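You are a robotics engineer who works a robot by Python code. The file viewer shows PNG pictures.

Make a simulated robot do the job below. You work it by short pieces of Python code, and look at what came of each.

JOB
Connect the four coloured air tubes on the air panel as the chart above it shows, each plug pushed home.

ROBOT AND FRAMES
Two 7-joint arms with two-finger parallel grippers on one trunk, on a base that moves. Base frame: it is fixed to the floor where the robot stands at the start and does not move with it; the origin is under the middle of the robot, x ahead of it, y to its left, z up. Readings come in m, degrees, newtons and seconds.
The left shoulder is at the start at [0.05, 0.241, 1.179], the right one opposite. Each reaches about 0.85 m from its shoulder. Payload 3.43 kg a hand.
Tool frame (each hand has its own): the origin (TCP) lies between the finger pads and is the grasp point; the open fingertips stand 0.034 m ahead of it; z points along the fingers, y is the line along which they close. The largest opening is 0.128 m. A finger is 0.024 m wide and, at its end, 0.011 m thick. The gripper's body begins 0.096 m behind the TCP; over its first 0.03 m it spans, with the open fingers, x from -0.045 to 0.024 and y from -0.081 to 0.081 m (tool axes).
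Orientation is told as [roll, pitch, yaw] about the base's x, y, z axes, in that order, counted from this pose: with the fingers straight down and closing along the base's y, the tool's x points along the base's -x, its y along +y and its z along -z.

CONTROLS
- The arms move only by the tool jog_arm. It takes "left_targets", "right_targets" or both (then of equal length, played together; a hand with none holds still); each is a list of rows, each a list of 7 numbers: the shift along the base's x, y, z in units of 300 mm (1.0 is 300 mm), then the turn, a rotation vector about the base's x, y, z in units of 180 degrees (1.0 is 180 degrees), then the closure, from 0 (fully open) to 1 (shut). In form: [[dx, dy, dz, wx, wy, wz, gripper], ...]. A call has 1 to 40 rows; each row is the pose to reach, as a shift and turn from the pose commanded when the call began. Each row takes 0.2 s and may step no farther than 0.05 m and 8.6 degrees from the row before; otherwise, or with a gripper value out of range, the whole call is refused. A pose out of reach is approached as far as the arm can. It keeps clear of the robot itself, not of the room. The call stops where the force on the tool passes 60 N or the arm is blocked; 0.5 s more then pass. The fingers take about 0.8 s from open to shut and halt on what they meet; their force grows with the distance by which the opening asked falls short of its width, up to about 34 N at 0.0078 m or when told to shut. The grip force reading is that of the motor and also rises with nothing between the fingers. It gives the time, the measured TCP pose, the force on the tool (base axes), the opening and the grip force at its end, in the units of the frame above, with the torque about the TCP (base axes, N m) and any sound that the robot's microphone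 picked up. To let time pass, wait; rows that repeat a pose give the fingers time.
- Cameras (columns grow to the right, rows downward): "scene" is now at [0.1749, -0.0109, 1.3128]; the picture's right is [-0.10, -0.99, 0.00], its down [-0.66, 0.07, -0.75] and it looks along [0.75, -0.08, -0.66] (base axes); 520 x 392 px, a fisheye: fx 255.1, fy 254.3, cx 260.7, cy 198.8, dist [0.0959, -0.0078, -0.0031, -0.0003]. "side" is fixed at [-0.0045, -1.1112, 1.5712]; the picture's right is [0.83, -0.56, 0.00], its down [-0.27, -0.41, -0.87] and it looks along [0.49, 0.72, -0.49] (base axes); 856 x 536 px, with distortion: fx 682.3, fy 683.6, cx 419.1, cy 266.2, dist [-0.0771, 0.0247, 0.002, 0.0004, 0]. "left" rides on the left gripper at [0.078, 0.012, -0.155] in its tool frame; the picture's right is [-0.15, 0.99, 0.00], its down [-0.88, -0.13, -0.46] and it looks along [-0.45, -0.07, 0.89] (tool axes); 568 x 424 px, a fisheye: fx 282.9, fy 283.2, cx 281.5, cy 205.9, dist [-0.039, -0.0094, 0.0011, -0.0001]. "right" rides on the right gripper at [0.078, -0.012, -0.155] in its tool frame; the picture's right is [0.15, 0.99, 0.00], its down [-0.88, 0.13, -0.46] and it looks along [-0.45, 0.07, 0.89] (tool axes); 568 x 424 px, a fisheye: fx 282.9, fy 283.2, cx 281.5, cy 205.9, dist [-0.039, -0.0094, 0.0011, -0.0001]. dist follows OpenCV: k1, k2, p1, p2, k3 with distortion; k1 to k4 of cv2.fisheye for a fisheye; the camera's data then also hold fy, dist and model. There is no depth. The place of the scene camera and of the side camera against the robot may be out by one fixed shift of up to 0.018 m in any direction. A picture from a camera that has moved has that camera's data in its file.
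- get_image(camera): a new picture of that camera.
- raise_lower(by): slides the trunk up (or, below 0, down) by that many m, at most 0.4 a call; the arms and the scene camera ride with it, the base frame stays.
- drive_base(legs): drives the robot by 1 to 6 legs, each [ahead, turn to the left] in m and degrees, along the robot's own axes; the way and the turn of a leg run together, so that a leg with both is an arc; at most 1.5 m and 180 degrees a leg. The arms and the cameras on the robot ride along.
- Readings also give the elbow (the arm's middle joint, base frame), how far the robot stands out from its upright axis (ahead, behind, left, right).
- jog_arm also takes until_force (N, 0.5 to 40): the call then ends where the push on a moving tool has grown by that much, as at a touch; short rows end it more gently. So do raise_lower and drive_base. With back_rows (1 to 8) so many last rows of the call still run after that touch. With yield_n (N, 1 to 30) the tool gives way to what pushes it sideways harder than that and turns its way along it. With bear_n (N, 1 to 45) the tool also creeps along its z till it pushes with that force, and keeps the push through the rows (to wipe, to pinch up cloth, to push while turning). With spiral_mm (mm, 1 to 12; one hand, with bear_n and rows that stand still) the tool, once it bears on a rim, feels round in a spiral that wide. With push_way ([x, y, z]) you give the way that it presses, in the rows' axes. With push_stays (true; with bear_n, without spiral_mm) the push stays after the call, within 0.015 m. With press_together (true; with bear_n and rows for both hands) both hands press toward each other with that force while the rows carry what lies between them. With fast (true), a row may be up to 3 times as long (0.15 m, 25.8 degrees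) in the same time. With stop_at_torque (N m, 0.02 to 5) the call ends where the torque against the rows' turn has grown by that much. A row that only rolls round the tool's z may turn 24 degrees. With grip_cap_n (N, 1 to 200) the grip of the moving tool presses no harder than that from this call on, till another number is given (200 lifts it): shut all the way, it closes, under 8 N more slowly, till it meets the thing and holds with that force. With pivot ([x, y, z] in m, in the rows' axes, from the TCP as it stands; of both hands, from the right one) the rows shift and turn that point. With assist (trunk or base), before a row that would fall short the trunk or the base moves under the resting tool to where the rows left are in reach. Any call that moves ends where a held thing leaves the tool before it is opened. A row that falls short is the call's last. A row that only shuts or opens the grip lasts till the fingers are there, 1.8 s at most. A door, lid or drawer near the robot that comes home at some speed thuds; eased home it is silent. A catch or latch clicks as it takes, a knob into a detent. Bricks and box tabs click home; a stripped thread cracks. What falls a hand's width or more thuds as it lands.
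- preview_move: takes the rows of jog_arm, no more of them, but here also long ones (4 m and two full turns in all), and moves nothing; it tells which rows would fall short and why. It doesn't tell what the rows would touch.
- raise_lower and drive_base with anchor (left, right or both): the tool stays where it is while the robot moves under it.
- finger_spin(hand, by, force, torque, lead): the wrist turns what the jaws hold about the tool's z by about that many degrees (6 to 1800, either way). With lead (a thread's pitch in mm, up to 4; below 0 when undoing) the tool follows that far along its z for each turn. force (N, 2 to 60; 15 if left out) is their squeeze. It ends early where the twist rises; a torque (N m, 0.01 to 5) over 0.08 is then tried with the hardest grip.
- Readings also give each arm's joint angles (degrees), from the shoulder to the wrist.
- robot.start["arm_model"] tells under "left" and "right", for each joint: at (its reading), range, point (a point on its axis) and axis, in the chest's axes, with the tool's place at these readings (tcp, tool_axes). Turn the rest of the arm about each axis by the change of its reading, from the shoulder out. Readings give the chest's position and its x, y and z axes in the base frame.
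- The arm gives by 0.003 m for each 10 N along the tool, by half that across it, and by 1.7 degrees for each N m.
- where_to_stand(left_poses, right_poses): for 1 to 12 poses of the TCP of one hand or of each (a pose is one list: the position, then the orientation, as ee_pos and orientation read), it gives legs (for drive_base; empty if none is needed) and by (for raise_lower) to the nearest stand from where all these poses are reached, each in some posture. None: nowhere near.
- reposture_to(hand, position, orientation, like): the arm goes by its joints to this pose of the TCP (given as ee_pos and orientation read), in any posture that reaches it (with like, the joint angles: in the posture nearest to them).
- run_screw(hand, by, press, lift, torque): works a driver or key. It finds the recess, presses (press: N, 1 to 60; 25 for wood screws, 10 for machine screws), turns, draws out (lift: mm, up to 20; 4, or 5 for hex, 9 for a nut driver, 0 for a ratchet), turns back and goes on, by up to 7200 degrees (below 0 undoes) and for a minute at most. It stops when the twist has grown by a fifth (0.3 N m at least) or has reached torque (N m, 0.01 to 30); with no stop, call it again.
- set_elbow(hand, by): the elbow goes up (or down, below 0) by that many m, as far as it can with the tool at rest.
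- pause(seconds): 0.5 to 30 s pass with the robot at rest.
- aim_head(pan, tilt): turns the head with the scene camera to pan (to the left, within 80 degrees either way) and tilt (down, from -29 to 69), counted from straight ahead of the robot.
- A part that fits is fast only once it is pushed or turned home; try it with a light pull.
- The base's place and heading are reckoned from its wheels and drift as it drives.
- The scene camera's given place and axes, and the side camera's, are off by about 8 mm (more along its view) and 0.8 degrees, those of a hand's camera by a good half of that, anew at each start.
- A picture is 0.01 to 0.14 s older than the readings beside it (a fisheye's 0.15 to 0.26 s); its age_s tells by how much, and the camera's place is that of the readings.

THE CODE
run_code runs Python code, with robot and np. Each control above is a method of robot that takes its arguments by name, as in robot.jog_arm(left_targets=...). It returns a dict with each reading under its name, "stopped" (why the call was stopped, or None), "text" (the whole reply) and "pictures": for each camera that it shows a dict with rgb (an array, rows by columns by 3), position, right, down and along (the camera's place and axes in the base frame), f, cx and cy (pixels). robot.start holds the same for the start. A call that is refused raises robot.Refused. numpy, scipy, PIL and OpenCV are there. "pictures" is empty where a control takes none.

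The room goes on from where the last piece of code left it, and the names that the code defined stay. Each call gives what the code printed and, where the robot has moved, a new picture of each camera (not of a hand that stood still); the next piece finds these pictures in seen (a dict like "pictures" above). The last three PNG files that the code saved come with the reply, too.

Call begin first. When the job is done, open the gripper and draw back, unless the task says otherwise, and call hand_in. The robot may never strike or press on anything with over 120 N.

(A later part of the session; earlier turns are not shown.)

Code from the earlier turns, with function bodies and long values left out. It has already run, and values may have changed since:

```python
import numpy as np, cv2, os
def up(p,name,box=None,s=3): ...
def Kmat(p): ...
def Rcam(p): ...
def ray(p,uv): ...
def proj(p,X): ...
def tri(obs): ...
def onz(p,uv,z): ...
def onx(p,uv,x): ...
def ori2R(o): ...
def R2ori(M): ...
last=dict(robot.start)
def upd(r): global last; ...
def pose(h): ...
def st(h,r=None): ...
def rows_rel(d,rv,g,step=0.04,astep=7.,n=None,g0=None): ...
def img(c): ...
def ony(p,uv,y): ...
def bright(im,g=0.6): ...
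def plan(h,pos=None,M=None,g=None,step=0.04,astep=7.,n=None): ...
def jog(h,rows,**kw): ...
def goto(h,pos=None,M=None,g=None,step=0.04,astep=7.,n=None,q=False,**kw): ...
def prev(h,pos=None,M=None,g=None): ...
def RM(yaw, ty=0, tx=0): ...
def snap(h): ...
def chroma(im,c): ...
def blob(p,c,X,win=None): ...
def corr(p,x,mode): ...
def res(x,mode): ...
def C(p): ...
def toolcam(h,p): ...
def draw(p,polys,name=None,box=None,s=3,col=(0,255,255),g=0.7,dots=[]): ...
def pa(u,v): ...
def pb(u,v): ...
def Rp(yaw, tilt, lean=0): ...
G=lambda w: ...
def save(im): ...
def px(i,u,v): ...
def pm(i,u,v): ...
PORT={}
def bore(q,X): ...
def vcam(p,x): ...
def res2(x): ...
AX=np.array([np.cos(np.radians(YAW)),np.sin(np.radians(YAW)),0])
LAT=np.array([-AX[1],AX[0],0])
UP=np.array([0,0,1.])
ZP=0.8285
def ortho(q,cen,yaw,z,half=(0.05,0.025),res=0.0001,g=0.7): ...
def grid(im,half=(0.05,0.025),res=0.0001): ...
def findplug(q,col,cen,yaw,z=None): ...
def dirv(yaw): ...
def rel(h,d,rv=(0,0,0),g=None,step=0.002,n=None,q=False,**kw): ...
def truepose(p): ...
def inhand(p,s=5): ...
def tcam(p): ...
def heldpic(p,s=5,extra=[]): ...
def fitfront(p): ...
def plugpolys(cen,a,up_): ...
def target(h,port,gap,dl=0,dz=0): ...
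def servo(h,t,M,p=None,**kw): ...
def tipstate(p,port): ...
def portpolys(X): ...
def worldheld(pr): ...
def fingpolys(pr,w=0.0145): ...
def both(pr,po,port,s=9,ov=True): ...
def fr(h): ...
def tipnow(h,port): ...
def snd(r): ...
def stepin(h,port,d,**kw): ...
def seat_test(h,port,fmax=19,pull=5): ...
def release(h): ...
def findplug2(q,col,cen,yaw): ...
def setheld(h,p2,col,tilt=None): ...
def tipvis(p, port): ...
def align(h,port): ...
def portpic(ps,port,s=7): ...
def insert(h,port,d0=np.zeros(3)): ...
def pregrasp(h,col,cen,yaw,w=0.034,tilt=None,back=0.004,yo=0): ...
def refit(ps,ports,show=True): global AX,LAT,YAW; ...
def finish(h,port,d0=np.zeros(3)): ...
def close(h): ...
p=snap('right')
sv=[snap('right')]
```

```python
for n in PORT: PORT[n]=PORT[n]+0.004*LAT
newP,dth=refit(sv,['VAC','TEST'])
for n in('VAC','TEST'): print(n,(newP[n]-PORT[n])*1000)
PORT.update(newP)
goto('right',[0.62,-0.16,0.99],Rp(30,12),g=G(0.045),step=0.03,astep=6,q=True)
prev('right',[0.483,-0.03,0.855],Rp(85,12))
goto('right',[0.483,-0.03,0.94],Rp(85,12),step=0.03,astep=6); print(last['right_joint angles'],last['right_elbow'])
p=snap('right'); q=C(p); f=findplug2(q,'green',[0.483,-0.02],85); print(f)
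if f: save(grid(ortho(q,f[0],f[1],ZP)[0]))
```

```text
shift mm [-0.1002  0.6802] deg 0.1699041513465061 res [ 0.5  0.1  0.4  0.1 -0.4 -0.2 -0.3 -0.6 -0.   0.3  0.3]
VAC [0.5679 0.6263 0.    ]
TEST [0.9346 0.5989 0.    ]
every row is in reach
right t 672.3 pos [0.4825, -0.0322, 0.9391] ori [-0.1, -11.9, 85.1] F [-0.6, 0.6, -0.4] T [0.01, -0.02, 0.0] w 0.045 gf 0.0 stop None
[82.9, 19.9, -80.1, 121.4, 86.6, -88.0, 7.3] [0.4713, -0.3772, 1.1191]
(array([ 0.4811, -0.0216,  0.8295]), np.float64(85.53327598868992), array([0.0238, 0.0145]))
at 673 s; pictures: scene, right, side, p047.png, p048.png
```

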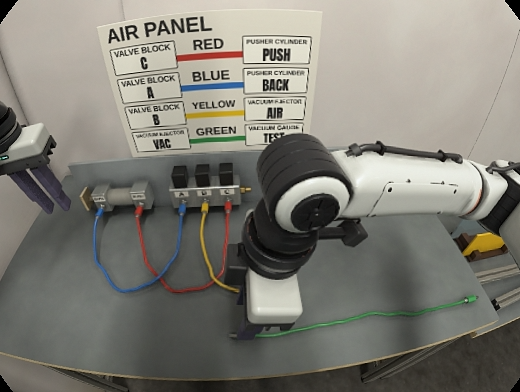

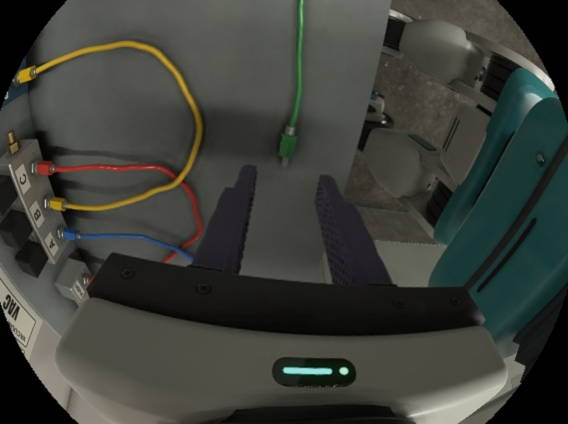

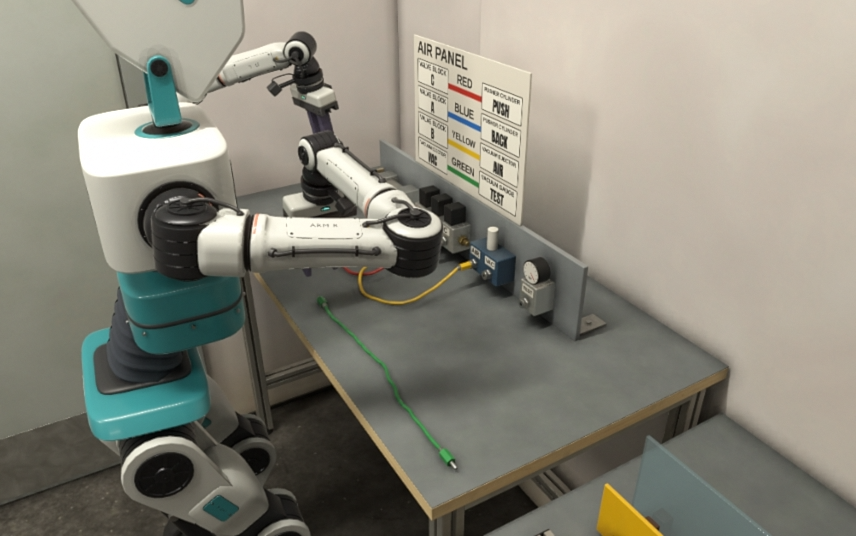

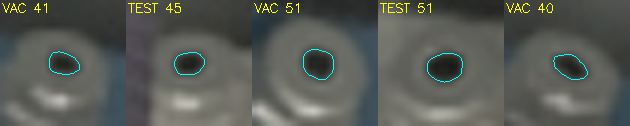

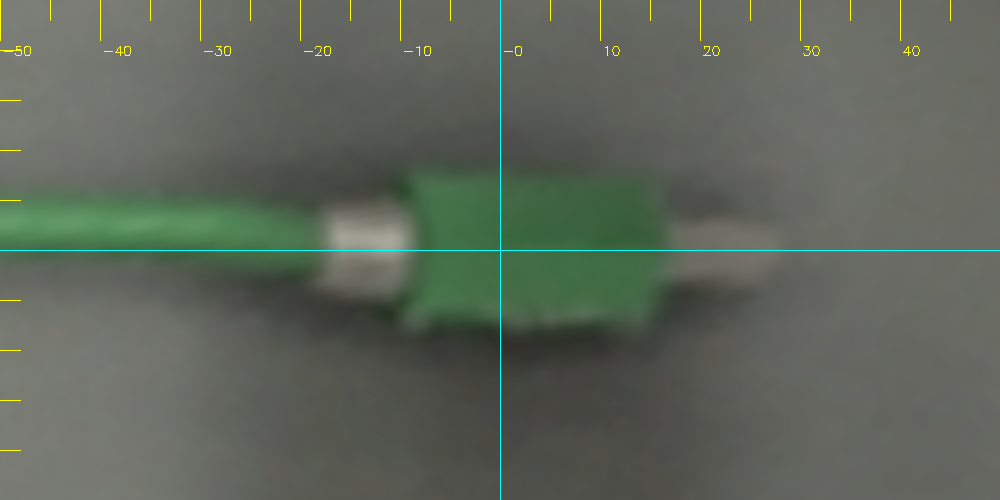

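```python
p1,cen,yw=pregrasp('right','green',f[0],f[1],back=0.0035); print(last['right_elbow'])
p2=close('right'); setheld('right',p2,'green'); print('rise during closing',(truepose(p2)[0]-truepose(p1)[0])*1000)
save(np.hstack([inhand(p1),inhand(p2),heldpic(p2)]))
```

```text
right t 674.2 pos [0.4808, -0.0292, 0.8849] ori [0.0, -11.8, 85.4] F [0.9, -0.3, 0.3] T [0.01, 0.0, 0.02] w 0.034 gf 0.0 stop None
[77.4, 20.3, -85.9, 121.1, 78.5, -84.0, 6.2]
plug (array([ 0.4819, -0.0213,  0.8295]), np.float64(87.00902341781496), array([0.0237, 0.0145]))
right t 676.4 pos [0.482, -0.0299, 0.865] ori [0.2, -11.8, 87.0] F [-0.3, -1.2, -0.7] T [-0.02, -0.05, -0.05] w 0.034 gf 0.1 stop None
right t 679.6 pos [0.4834, -0.0313, 0.8556] ori [0.2, -11.8, 87.0] F [-0.6, -0.9, 1.3] T [-0.02, 0.03, 0.01] w 0.034 gf 0.0 stop stopped in row 14 (right hand): the force on the tool changed by as much as was asked; the commanded pose now lies on the row's line, as far along as the tool got
touch z [ 0.4824 -0.0317  0.8552] [0.2, 0.5, -0.2]
[0.4572, -0.3795, 1.0699]
right t 683.9 pos [0.4823, -0.0304, 0.8564] ori [0.2, -11.8, 87.0] F [-0.5, 0.4, -0.2] T [0.0, 0.01, -0.03] w 0.0148 gf 34.2 stop None
front shift mm [1.9 1.6 2. ]
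held centre [-3.7496  0.65   28.8622] face ahead of finger edge mm 3.4873370116185898
rise during closing [-0.3356  1.2898  0.9785]
at 684 s; pictures: scene, right, side, p049.png
```

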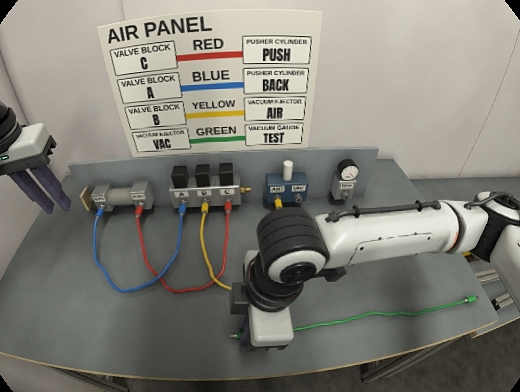

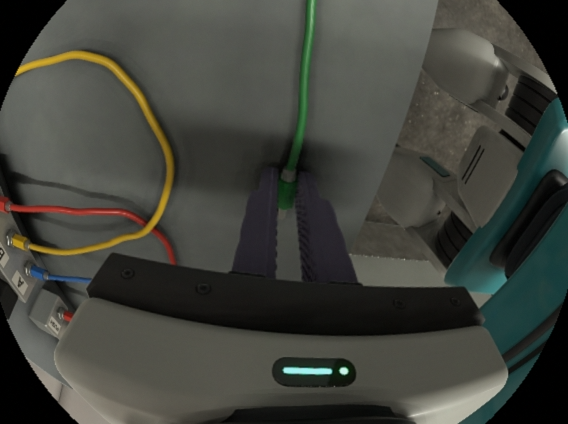

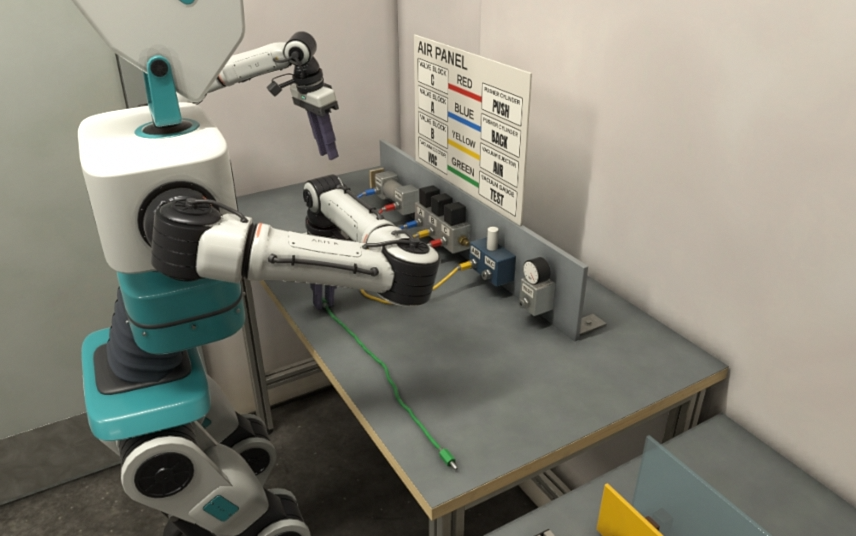

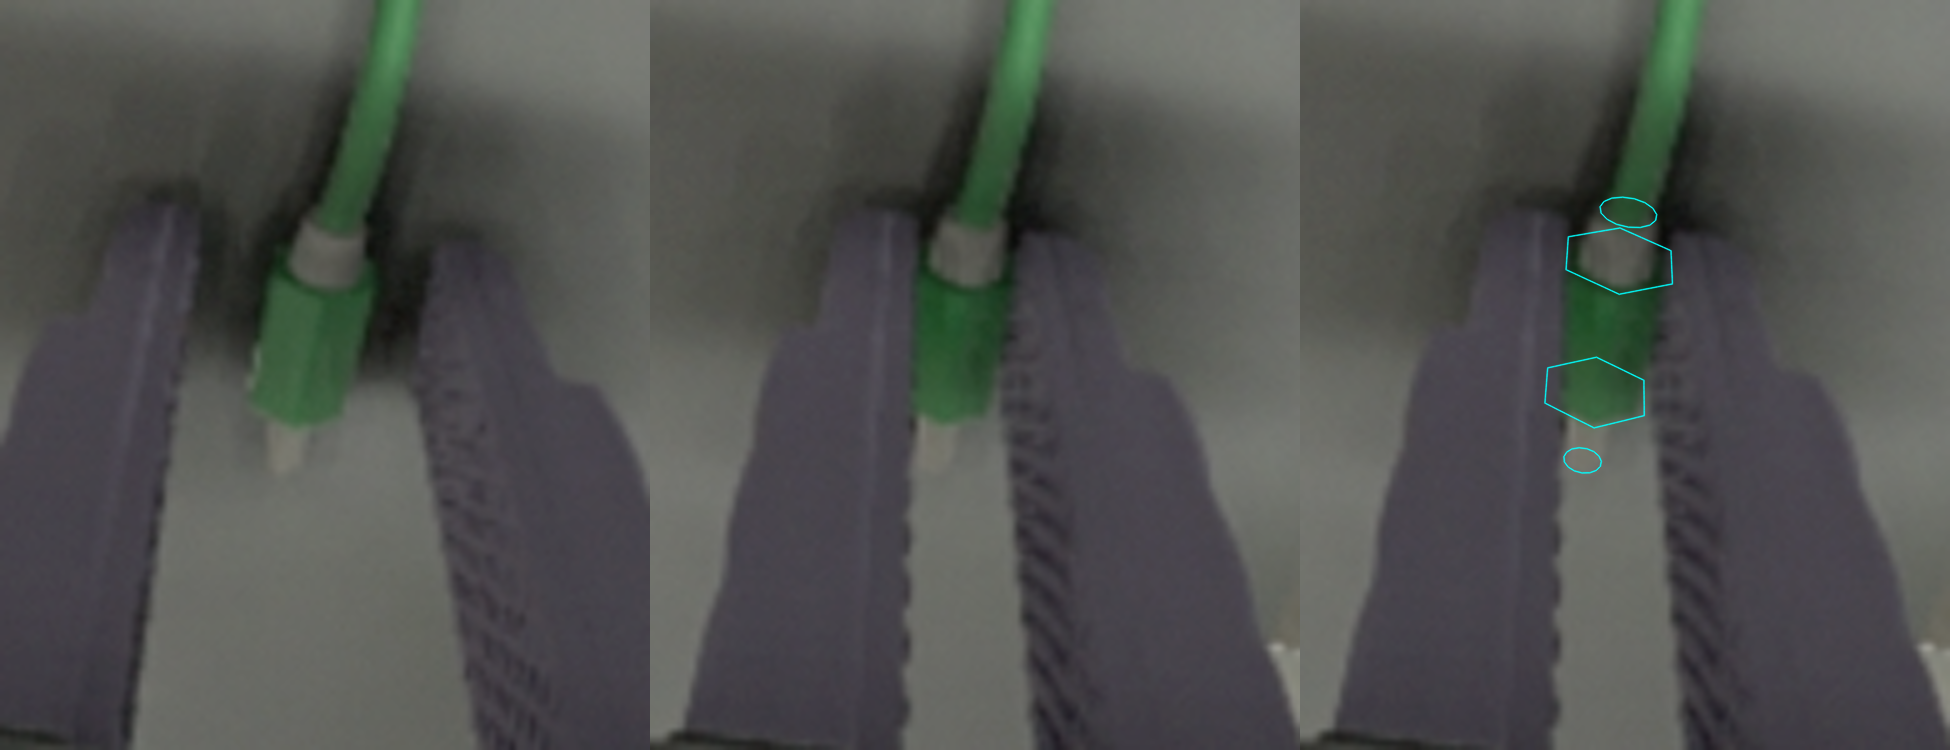

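```python
DZ=0.0009
t,M=target('right','VAC',0.03,dz=DZ); print(t)
goto('right',[0.50,-0.015,0.98],step=0.012)
goto('right',[0.65,-0.04,1.01],Rp(55,12),step=0.012,astep=4)
goto('right',[0.69,-0.17,0.98],Rp(5,12),step=0.012,astep=4)
goto('right',t+[-0.005,0,0.01],M,step=0.012,astep=4)
goto('right',t,M,step=0.006); print(last['right_joint angles'])
ps=align('right','VAC'); save(portpic(ps,'VAC'))
```

```text
[ 0.7011 -0.1834  0.9039]
right t 687.0 pos [0.5001, -0.0141, 0.9797] ori [0.2, -11.8, 87.0] F [0.8, -0.5, 0.3] T [0.01, 0.0, -0.01] w 0.0148 gf 33.9 stop None
right t 690.0 pos [0.6518, -0.0422, 1.0107] ori [-0.2, -12.2, 55.2] F [1.4, 0.2, -0.1] T [0.04, 0.03, 0.03] w 0.0148 gf 33.8 stop None
right t 693.0 pos [0.6885, -0.1666, 0.9785] ori [0.1, -11.9, 5.0] F [-0.6, 0.0, 0.3] T [0.02, -0.01, -0.04] w 0.0148 gf 34.0 stop None
right t 694.7 pos [0.6949, -0.1849, 0.9152] ori [0.1, -12.0, -4.5] F [0.9, 0.3, -0.2] T [0.04, 0.0, -0.02] w 0.0148 gf 34.3 stop None
right t 695.7 pos [0.7021, -0.1836, 0.9044] ori [0.1, -12.0, -4.4] F [0.4, -0.9, 0.1] T [0.0, 0.02, -0.01] w 0.0148 gf 34.7 stop None
[81.4, 26.1, -81.5, 87.4, 72.1, -87.6, 56.5]
  by pose [-16.2   0.1   1. ] camera correction [ 0.2 -0.1  0.2] contrast 34
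  by pose [-9.   1.4 -0.4] camera correction [ 0.9 -1.2  0.7] contrast 34
  final by pose [-5.6  1.1  1.6] [-0.6, -12.0, -3.8]
at 701 s; pictures: scene, right, side, p050.png
```

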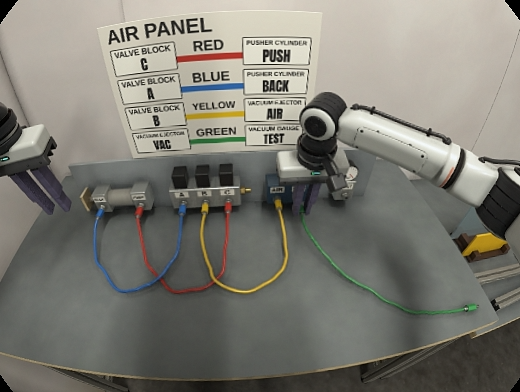

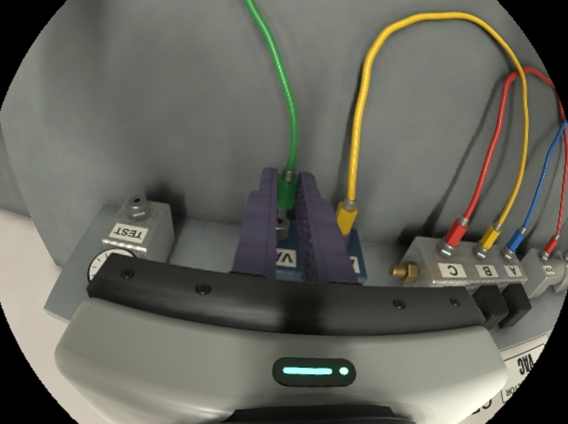

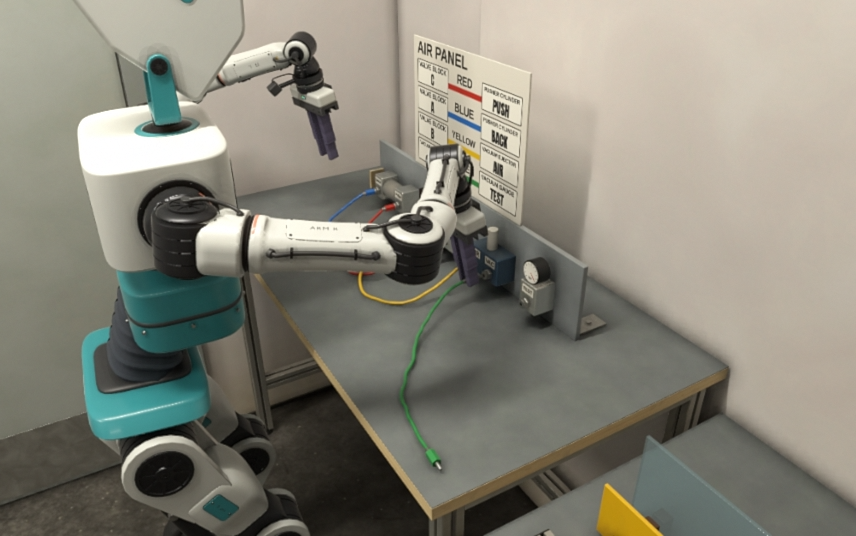

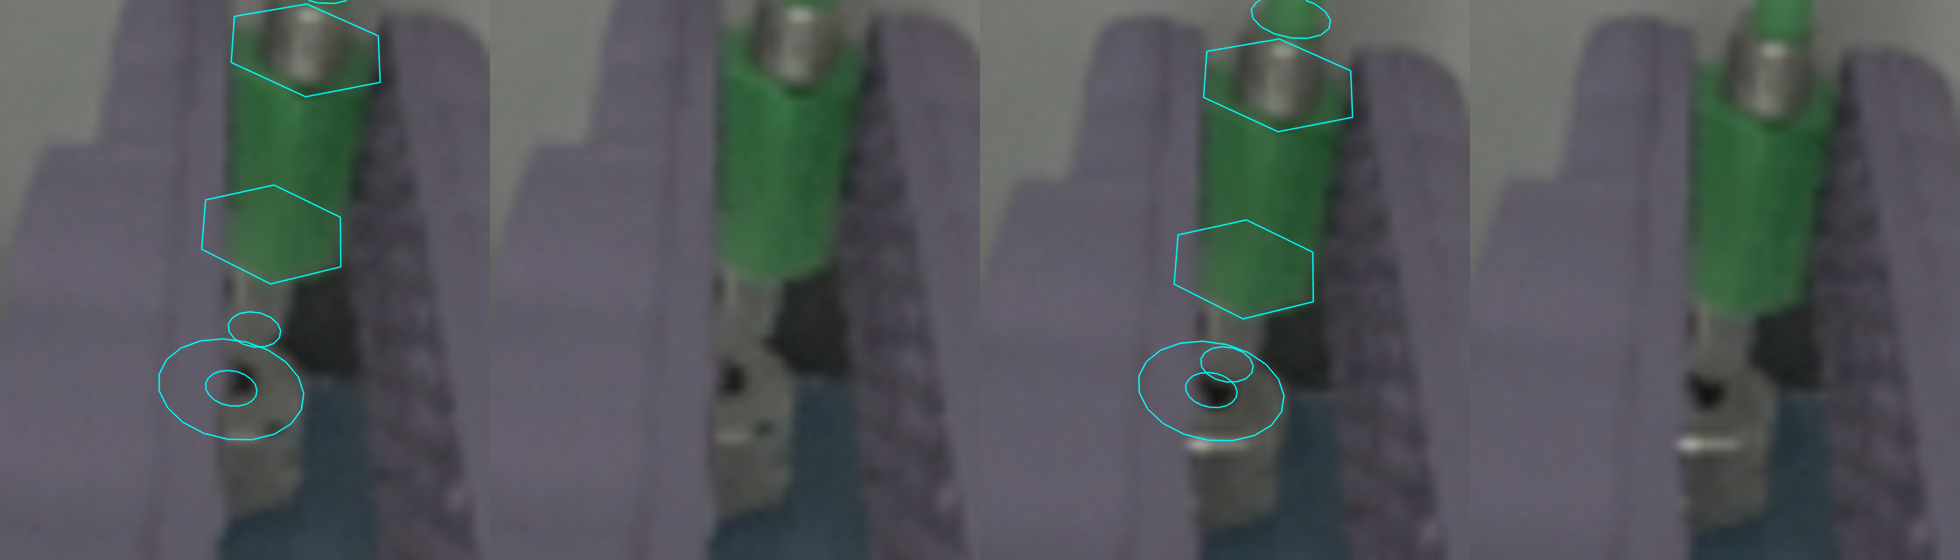

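```python
rel('right',-0.0012*LAT+0.001*AX-0.0003*UP,step=0.001); p=snap('right'); print(tipstate(p,'VAC')); save(portpic([p],'VAC'))
ok=finish('right','VAC')
```

```text
right t 701.4 pos [0.7274, -0.1861, 0.9029] ori [-0.6, -12.0, -3.8] F [-0.3, -0.3, -1.3] T [0.0, 0.01, 0.0] w 0.0148 gf 33.6 stop None
[-3.9938 -1.0935 -0.3154]
[-1.9 -1.4  0.6] F [-1.1  0.  -0.5] T [0.03, 0.0, 0.01] w 0.0148 [] None
[-0.2 -0.7  1.5] F [-0.8  0.1  0.4] T [0.06, -0.01, 0.06] w 0.0148 [] None
[ 1.5 -0.6  1. ] F [-2.4  0.7 -0.3] T [0.04, 0.05, 0.04] w 0.0148 [] None
[ 2.9 -0.2  3. ] F [-4.3  0.4  2.4] T [0.02, 0.04, 0.07] w 0.0148 [] None
[ 6.6 -0.3  1.6] F [-4.3  0.9 -0.2] T [0.04, 0.06, 0.05] w 0.0148 [] None
[6.5 0.5 1.8] F [-7.1  0.5  1.4] T [0.02, 0.13, 0.03] w 0.0148 [] None
[ 7.3 -0.7  0.8] F [-10.2  -0.2   0.7] T [0.01, 0.2, -0.01] w 0.0148 [] None
[ 8.9 -1.   0.8] F [-11.5  -1.8   2. ] T [0.0, 0.28, -0.05] w 0.0148 [] None
[10.3 -1.4  1.7] F [-10.   -0.6   0.6] T [0.05, 0.25, 0.08] w 0.0148 [] None
[11.4 -0.7  0.9] F [-10.7   0.6   1.3] T [0.02, 0.24, 0.01] w 0.0148 ['heard: snap'] None
snap
[12.4 -1.2  0.9] F [-11.3  -0.5   1.6] T [0.01, 0.28, -0.01] w 0.0148 [] None
[12.4 -1.3  0.9] F [-14.6   0.1   2.2] T [0.03, 0.31, -0.06] w 0.0148 [] None
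[12.4 -1.3  0.8] F [-16.4   0.2   0.8] T [-0.03, 0.38, -0.02] w 0.0148 [] None
[12.5 -1.2  0.8] F [-21.    0.6   1. ] T [0.02, 0.43, -0.06] w 0.0148 [] None
[12.4 -1.3  0.8] F [-14.5   0.    0.4] T [0.03, 0.37, -0.03] w 0.0148 [] None
[12.5 -1.2  0.8] F [-8.3  1.4 -0.9] T [0.01, 0.25, -0.01] w 0.0148 [] None
[12.4 -1.3  0.9] F [-2.6  0.7 -1.6] T [-0.02, 0.09, 0.02] w 0.0148 [] None
[13.4 -0.7  1.2] F [ 4.1 -0.2 -1.1] T [-0.01, -0.01, 0.0] w 0.0148 [] None
[13.4 -0.8  1.2] F [ 8.6  0.6 -2. ] T [0.01, -0.16, 0.03] w 0.0148 [] None
[13.3 -0.7  1.1] F [ 2.9  0.4 -2.2] T [0.01, -0.06, 0.02] w 0.0148 [] None
[13.4 -0.7  1.2] F [-0.   0.1 -2.7] T [0.02, 0.04, 0.04] w 0.0148 [] None
holds True
right t 729.7 pos [0.7153, -0.185, 0.9752] ori [-0.5, -12.2, -3.9] F [-0.1, -0.3, 0.2] T [-0.02, 0.02, -0.01] w 0.0281 gf 0.1 stop None
at 730 s; pictures: scene, right, side, p051.png, p052.png
```

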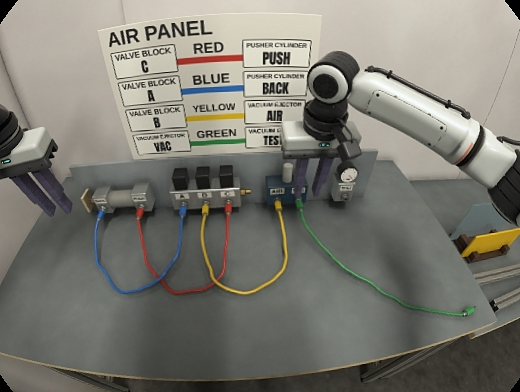

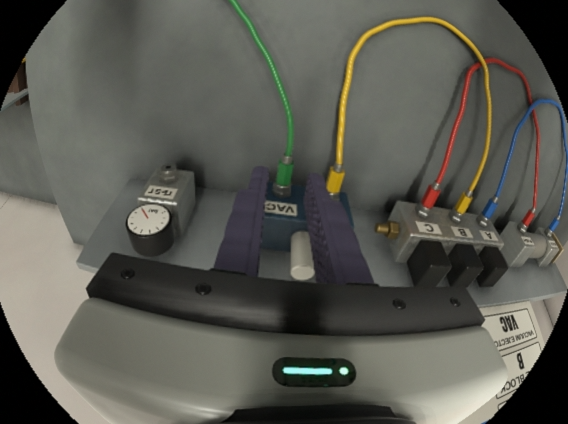

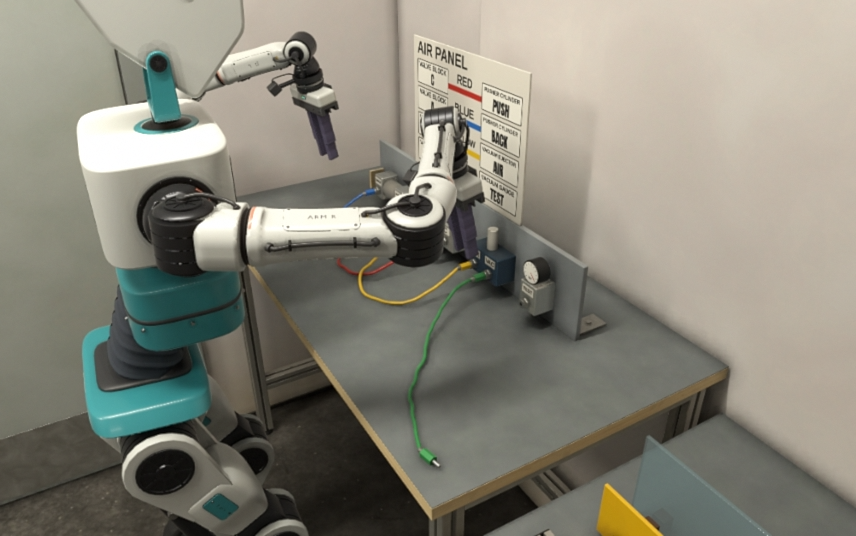

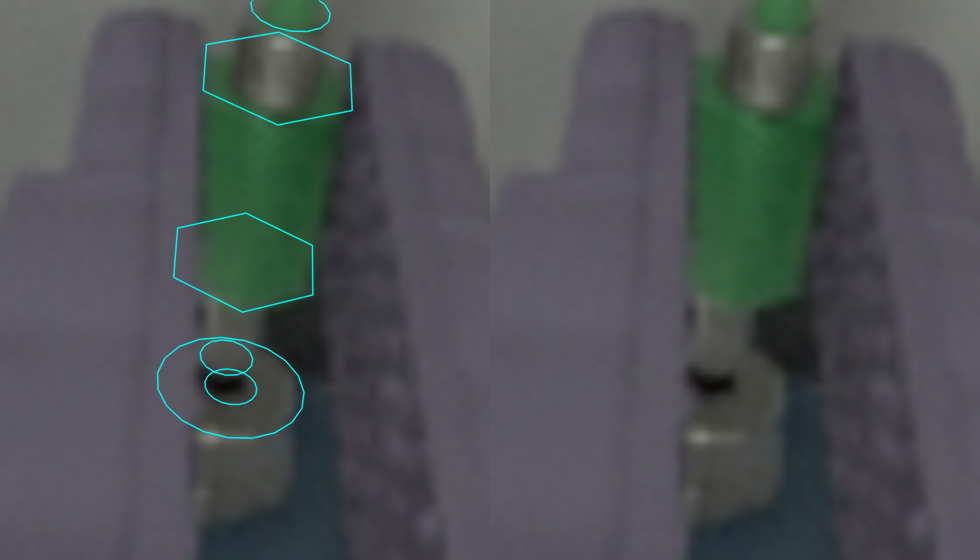

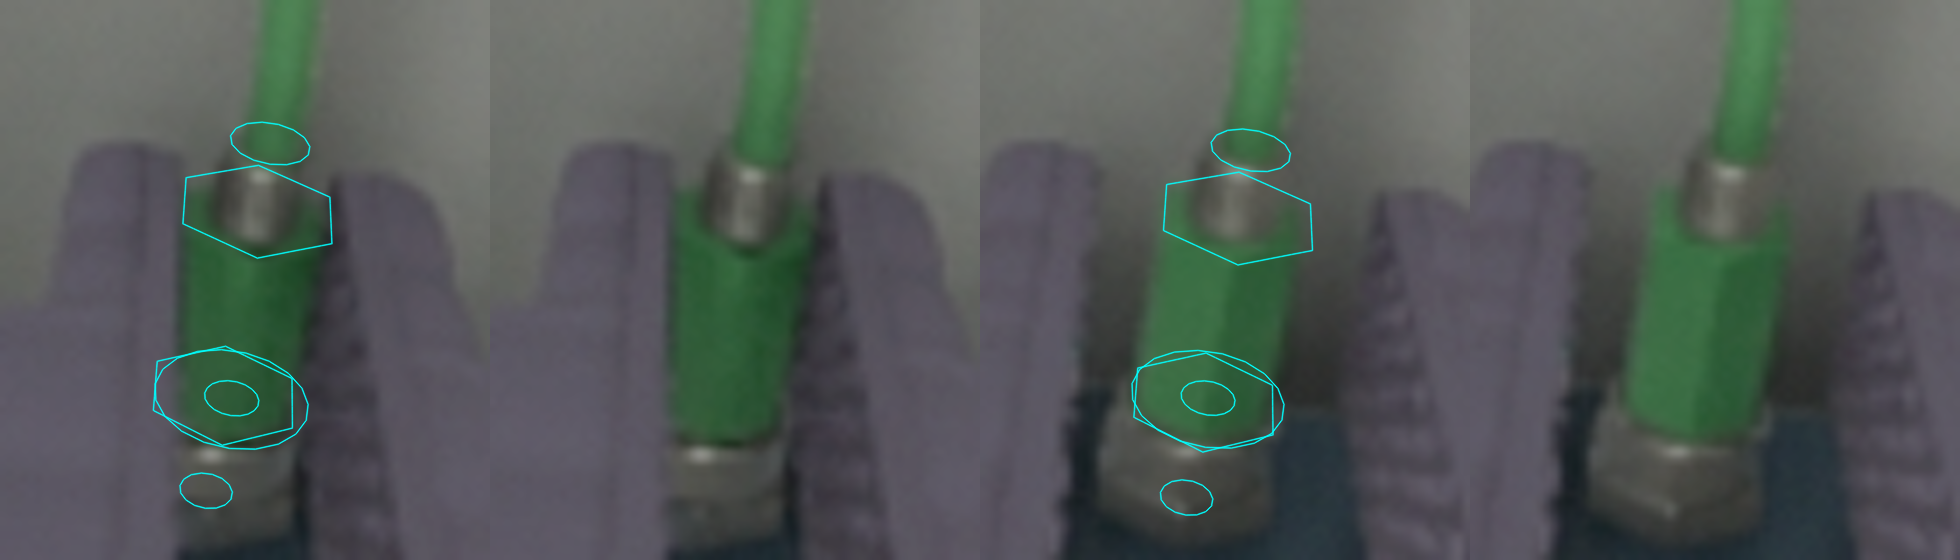

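```python
g0=onz(seen['scene'],(467,311),0.829); print(g0,onz(seen['side'],(427,456),0.829))
goto('right',[0.58,-0.36,0.98],Rp(-40,12),g=G(0.045),step=0.03,astep=6); print(last['right_joint angles'],last['right_elbow'])
prev('right',[0.41,-0.49,0.855],Rp(-70,12))
goto('right',[0.41,-0.485,0.95],Rp(-70,12),step=0.02,astep=6); print(last['right_joint angles'],last['right_elbow'])
p=snap('right'); q=C(p); f=findplug2(q,'green',[0.405,-0.495],-70); print(f)
if f: save(grid(ortho(q,f[0],f[1],ZP)[0]))
```

```text
[ 0.4384 -0.4833  0.829 ] [ 0.4208 -0.5004  0.829 ]
right t 731.8 pos [0.5788, -0.3609, 0.9808] ori [0.3, -12.1, -40.2] F [-0.7, -0.3, -0.7] T [0.01, -0.02, 0.0] w 0.0452 gf 0.1 stop None
[81.4, 59.3, -69.7, 114.5, 79.0, -102.3, 83.7] [0.3242, -0.5274, 1.1379]
every row is in reach
right t 734.4 pos [0.4087, -0.4837, 0.9481] ori [0.2, -11.7, -69.8] F [0.2, -0.2, 0.3] T [0.01, 0.03, 0.0] w 0.0452 gf 0.1 stop None
[72.9, 100.4, -69.3, 133.0, 83.3, -91.6, 94.6] [0.1135, -0.549, 1.171]
(array([ 0.4158, -0.4968,  0.8295]), np.float64(-81.363754475859), array([0.0243, 0.0158]))
at 735 s; pictures: scene, right, side, p053.png
```

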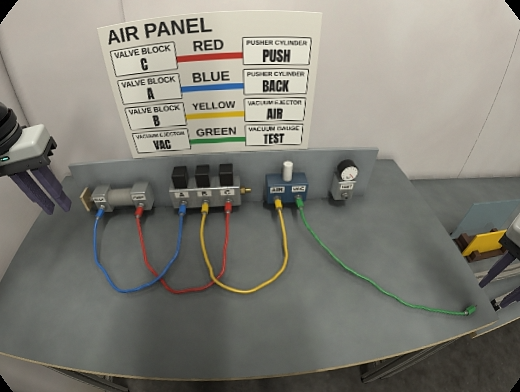

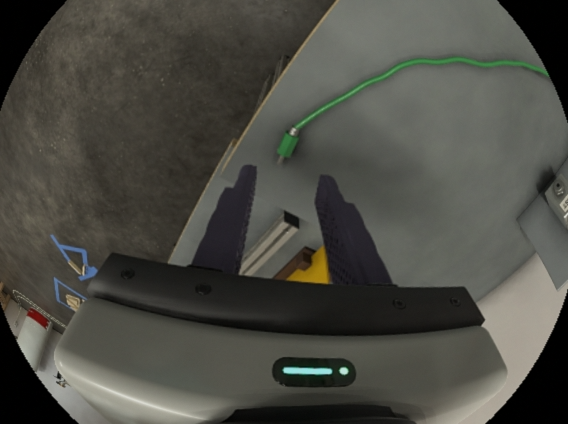

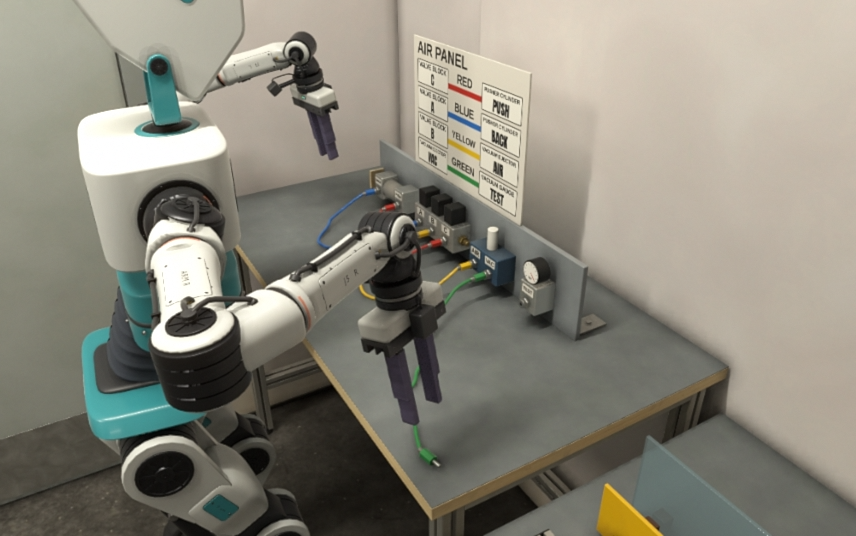

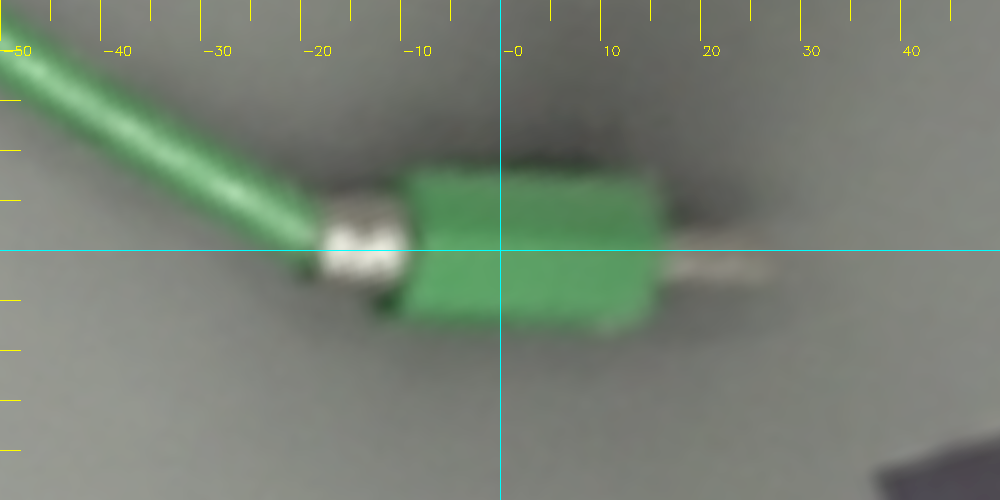

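```python
p1,cen,yw=pregrasp('right','green',f[0],-82.5,back=0.0035); print(last['right_elbow'],last['right_joint angles'])
p2=close('right'); setheld('right',p2,'green'); print('rise during closing',(truepose(p2)[0]-truepose(p1)[0])*1000)
save(np.hstack([inhand(p1),inhand(p2),heldpic(p2)]))
```

```text
right t 736.5 pos [0.4163, -0.4876, 0.8859] ori [0.0, -12.2, -82.7] F [0.2, 0.1, 0.1] T [-0.05, 0.01, -0.03] w 0.0342 gf 0.1 stop None
[65.8, 96.0, -75.6, 130.0, 74.1, -85.1, 110.5]
plug (array([ 0.4166, -0.495 ,  0.8295]), np.float64(-83.43997981562839), array([0.0236, 0.0148]))
right t 738.6 pos [0.4172, -0.4846, 0.8635] ori [-0.5, -12.0, -83.5] F [-0.1, -0.4, 0.9] T [-0.05, 0.0, 0.01] w 0.0342 gf 0.2 stop None
right t 742.1 pos [0.4175, -0.4846, 0.8558] ori [-0.4, -12.0, -83.5] F [-0.3, -0.6, 1.2] T [0.02, 0.0, 0.01] w 0.0342 gf 0.0 stop stopped in row 15 (right hand): the force on the tool changed by as much as was asked; the commanded pose now lies on the row's line, as far along as the tool got
touch z [ 0.4174 -0.4849  0.8562] [-0.4, 1.3, 0.5]
[0.1468, -0.554, 1.1574] [62.5, 93.7, -78.2, 128.8, 70.2, -81.8, 113.7]
right t 744.9 pos [0.4162, -0.4852, 0.8555] ori [-0.5, -12.0, -83.5] F [0.2, 0.4, 0.2] T [-0.03, 0.02, 0.01] w 0.0148 gf 29.8 stop None
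front shift mm [4.1 3.3 3.5]
held centre [-5.5102  0.65   29.2365] face ahead of finger edge mm 5.24800269293944
rise during closing [-0.7328 -0.8955 -0.5618]
at 745 s; pictures: scene, right, side, p054.png
```

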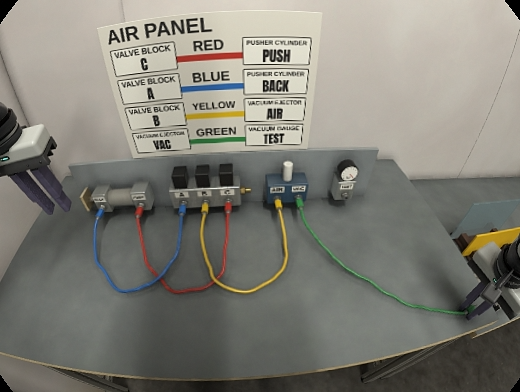

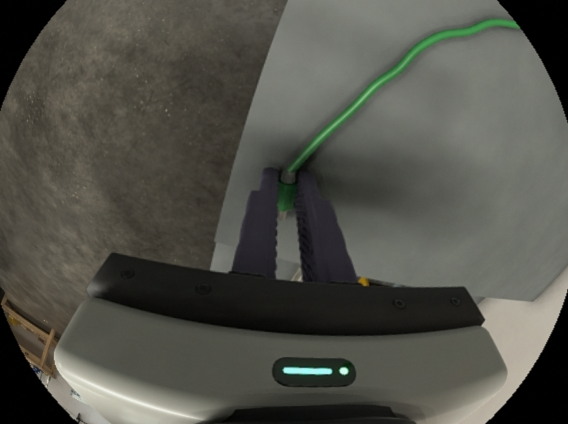

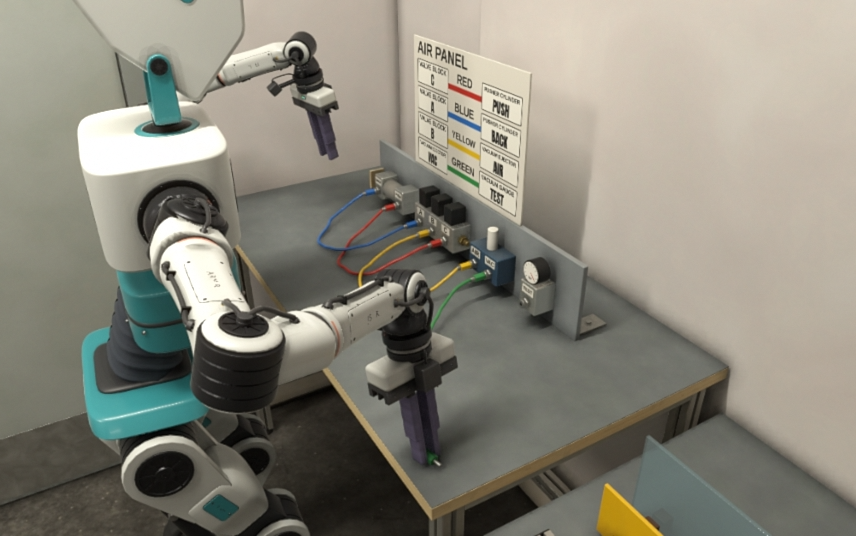

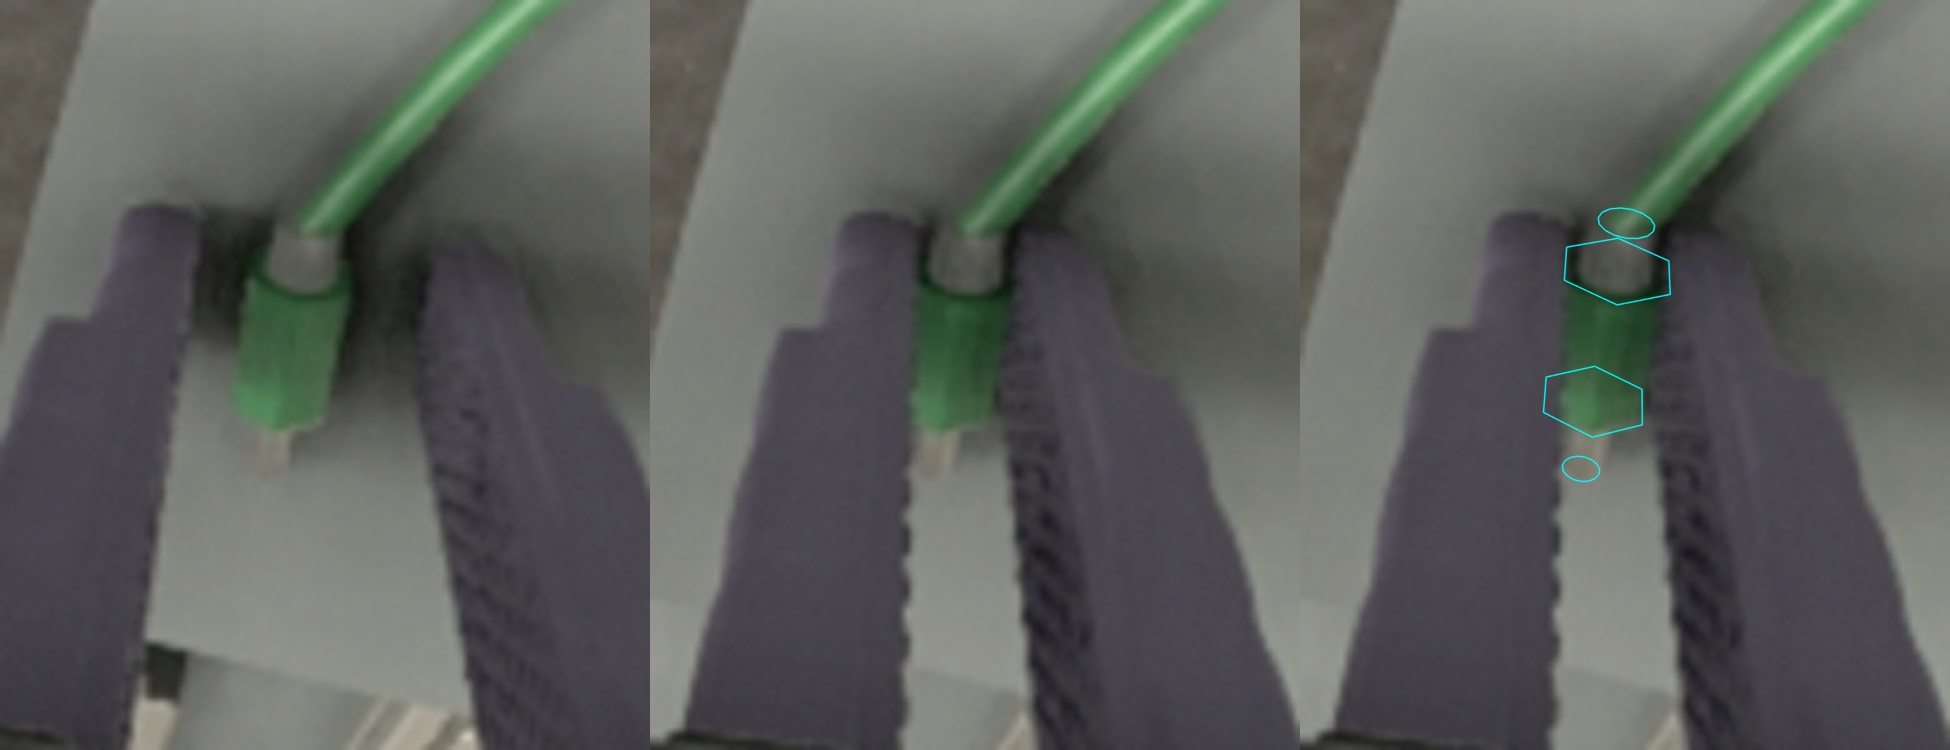

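```python
DZ=0.0008
t,M=target('right','TEST',0.03,dz=DZ); print(t)
goto('right',[0.455,-0.47,0.90],step=0.01); print(last['right_joint angles'])
goto('right',[0.58,-0.44,0.92],Rp(-48,12),step=0.012,astep=4); print(last['right_joint angles'])
goto('right',[0.665,-0.37,0.92],Rp(-18,12),step=0.012,astep=4)
goto('right',t+[-0.005,0,0.005],M,step=0.012,astep=4)
goto('right',t,M,step=0.006); print(last['right_joint angles'])
ps=align('right','TEST'); save(portpic(ps,'TEST'))
```

```text
[ 0.6902 -0.3069  0.9038]
right t 747.2 pos [0.4554, -0.4706, 0.8999] ori [-0.5, -12.0, -83.5] F [0.4, 0.3, 0.2] T [-0.02, 0.02, -0.02] w 0.0148 gf 29.7 stop None
[67.4, 86.4, -71.7, 125.7, 75.7, -92.8, 114.5]
right t 749.9 pos [0.5796, -0.44, 0.9225] ori [0.2, -12.1, -48.1] F [-0.3, -0.7, 0.4] T [0.01, -0.02, -0.01] w 0.0148 gf 29.5 stop None
[71.9, 67.2, -68.5, 108.7, 73.0, -94.2, 78.5]
right t 752.3 pos [0.667, -0.3686, 0.9188] ori [0.0, -12.2, -17.8] F [0.1, -0.2, -0.4] T [0.02, -0.03, 0.0] w 0.0148 gf 29.4 stop None
right t 754.0 pos [0.6841, -0.3073, 0.9086] ori [0.1, -11.6, -4.6] F [0.3, 0.6, -0.9] T [-0.03, -0.02, -0.02] w 0.0148 gf 29.7 stop None
right t 754.8 pos [0.69, -0.3076, 0.9039] ori [0.3, -12.2, -4.2] F [0.3, 0.4, 0.9] T [0.02, 0.0, -0.01] w 0.0148 gf 29.4 stop None
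[76.2, 42.4, -74.0, 91.2, 71.9, -87.6, 42.2]
  by pose [-15.1   0.3   0.3] camera correction [ 0.2 -0.8  0.2] contrast 35
  by pose [-11.1   0.4   0.4] camera correction [ 0.4 -0.2  0.4] contrast 37
  final by pose [-5.1 -0.3  1.6] [-0.1, -12.0, -4.4]
at 760 s; pictures: scene, right, side, p055.png
```

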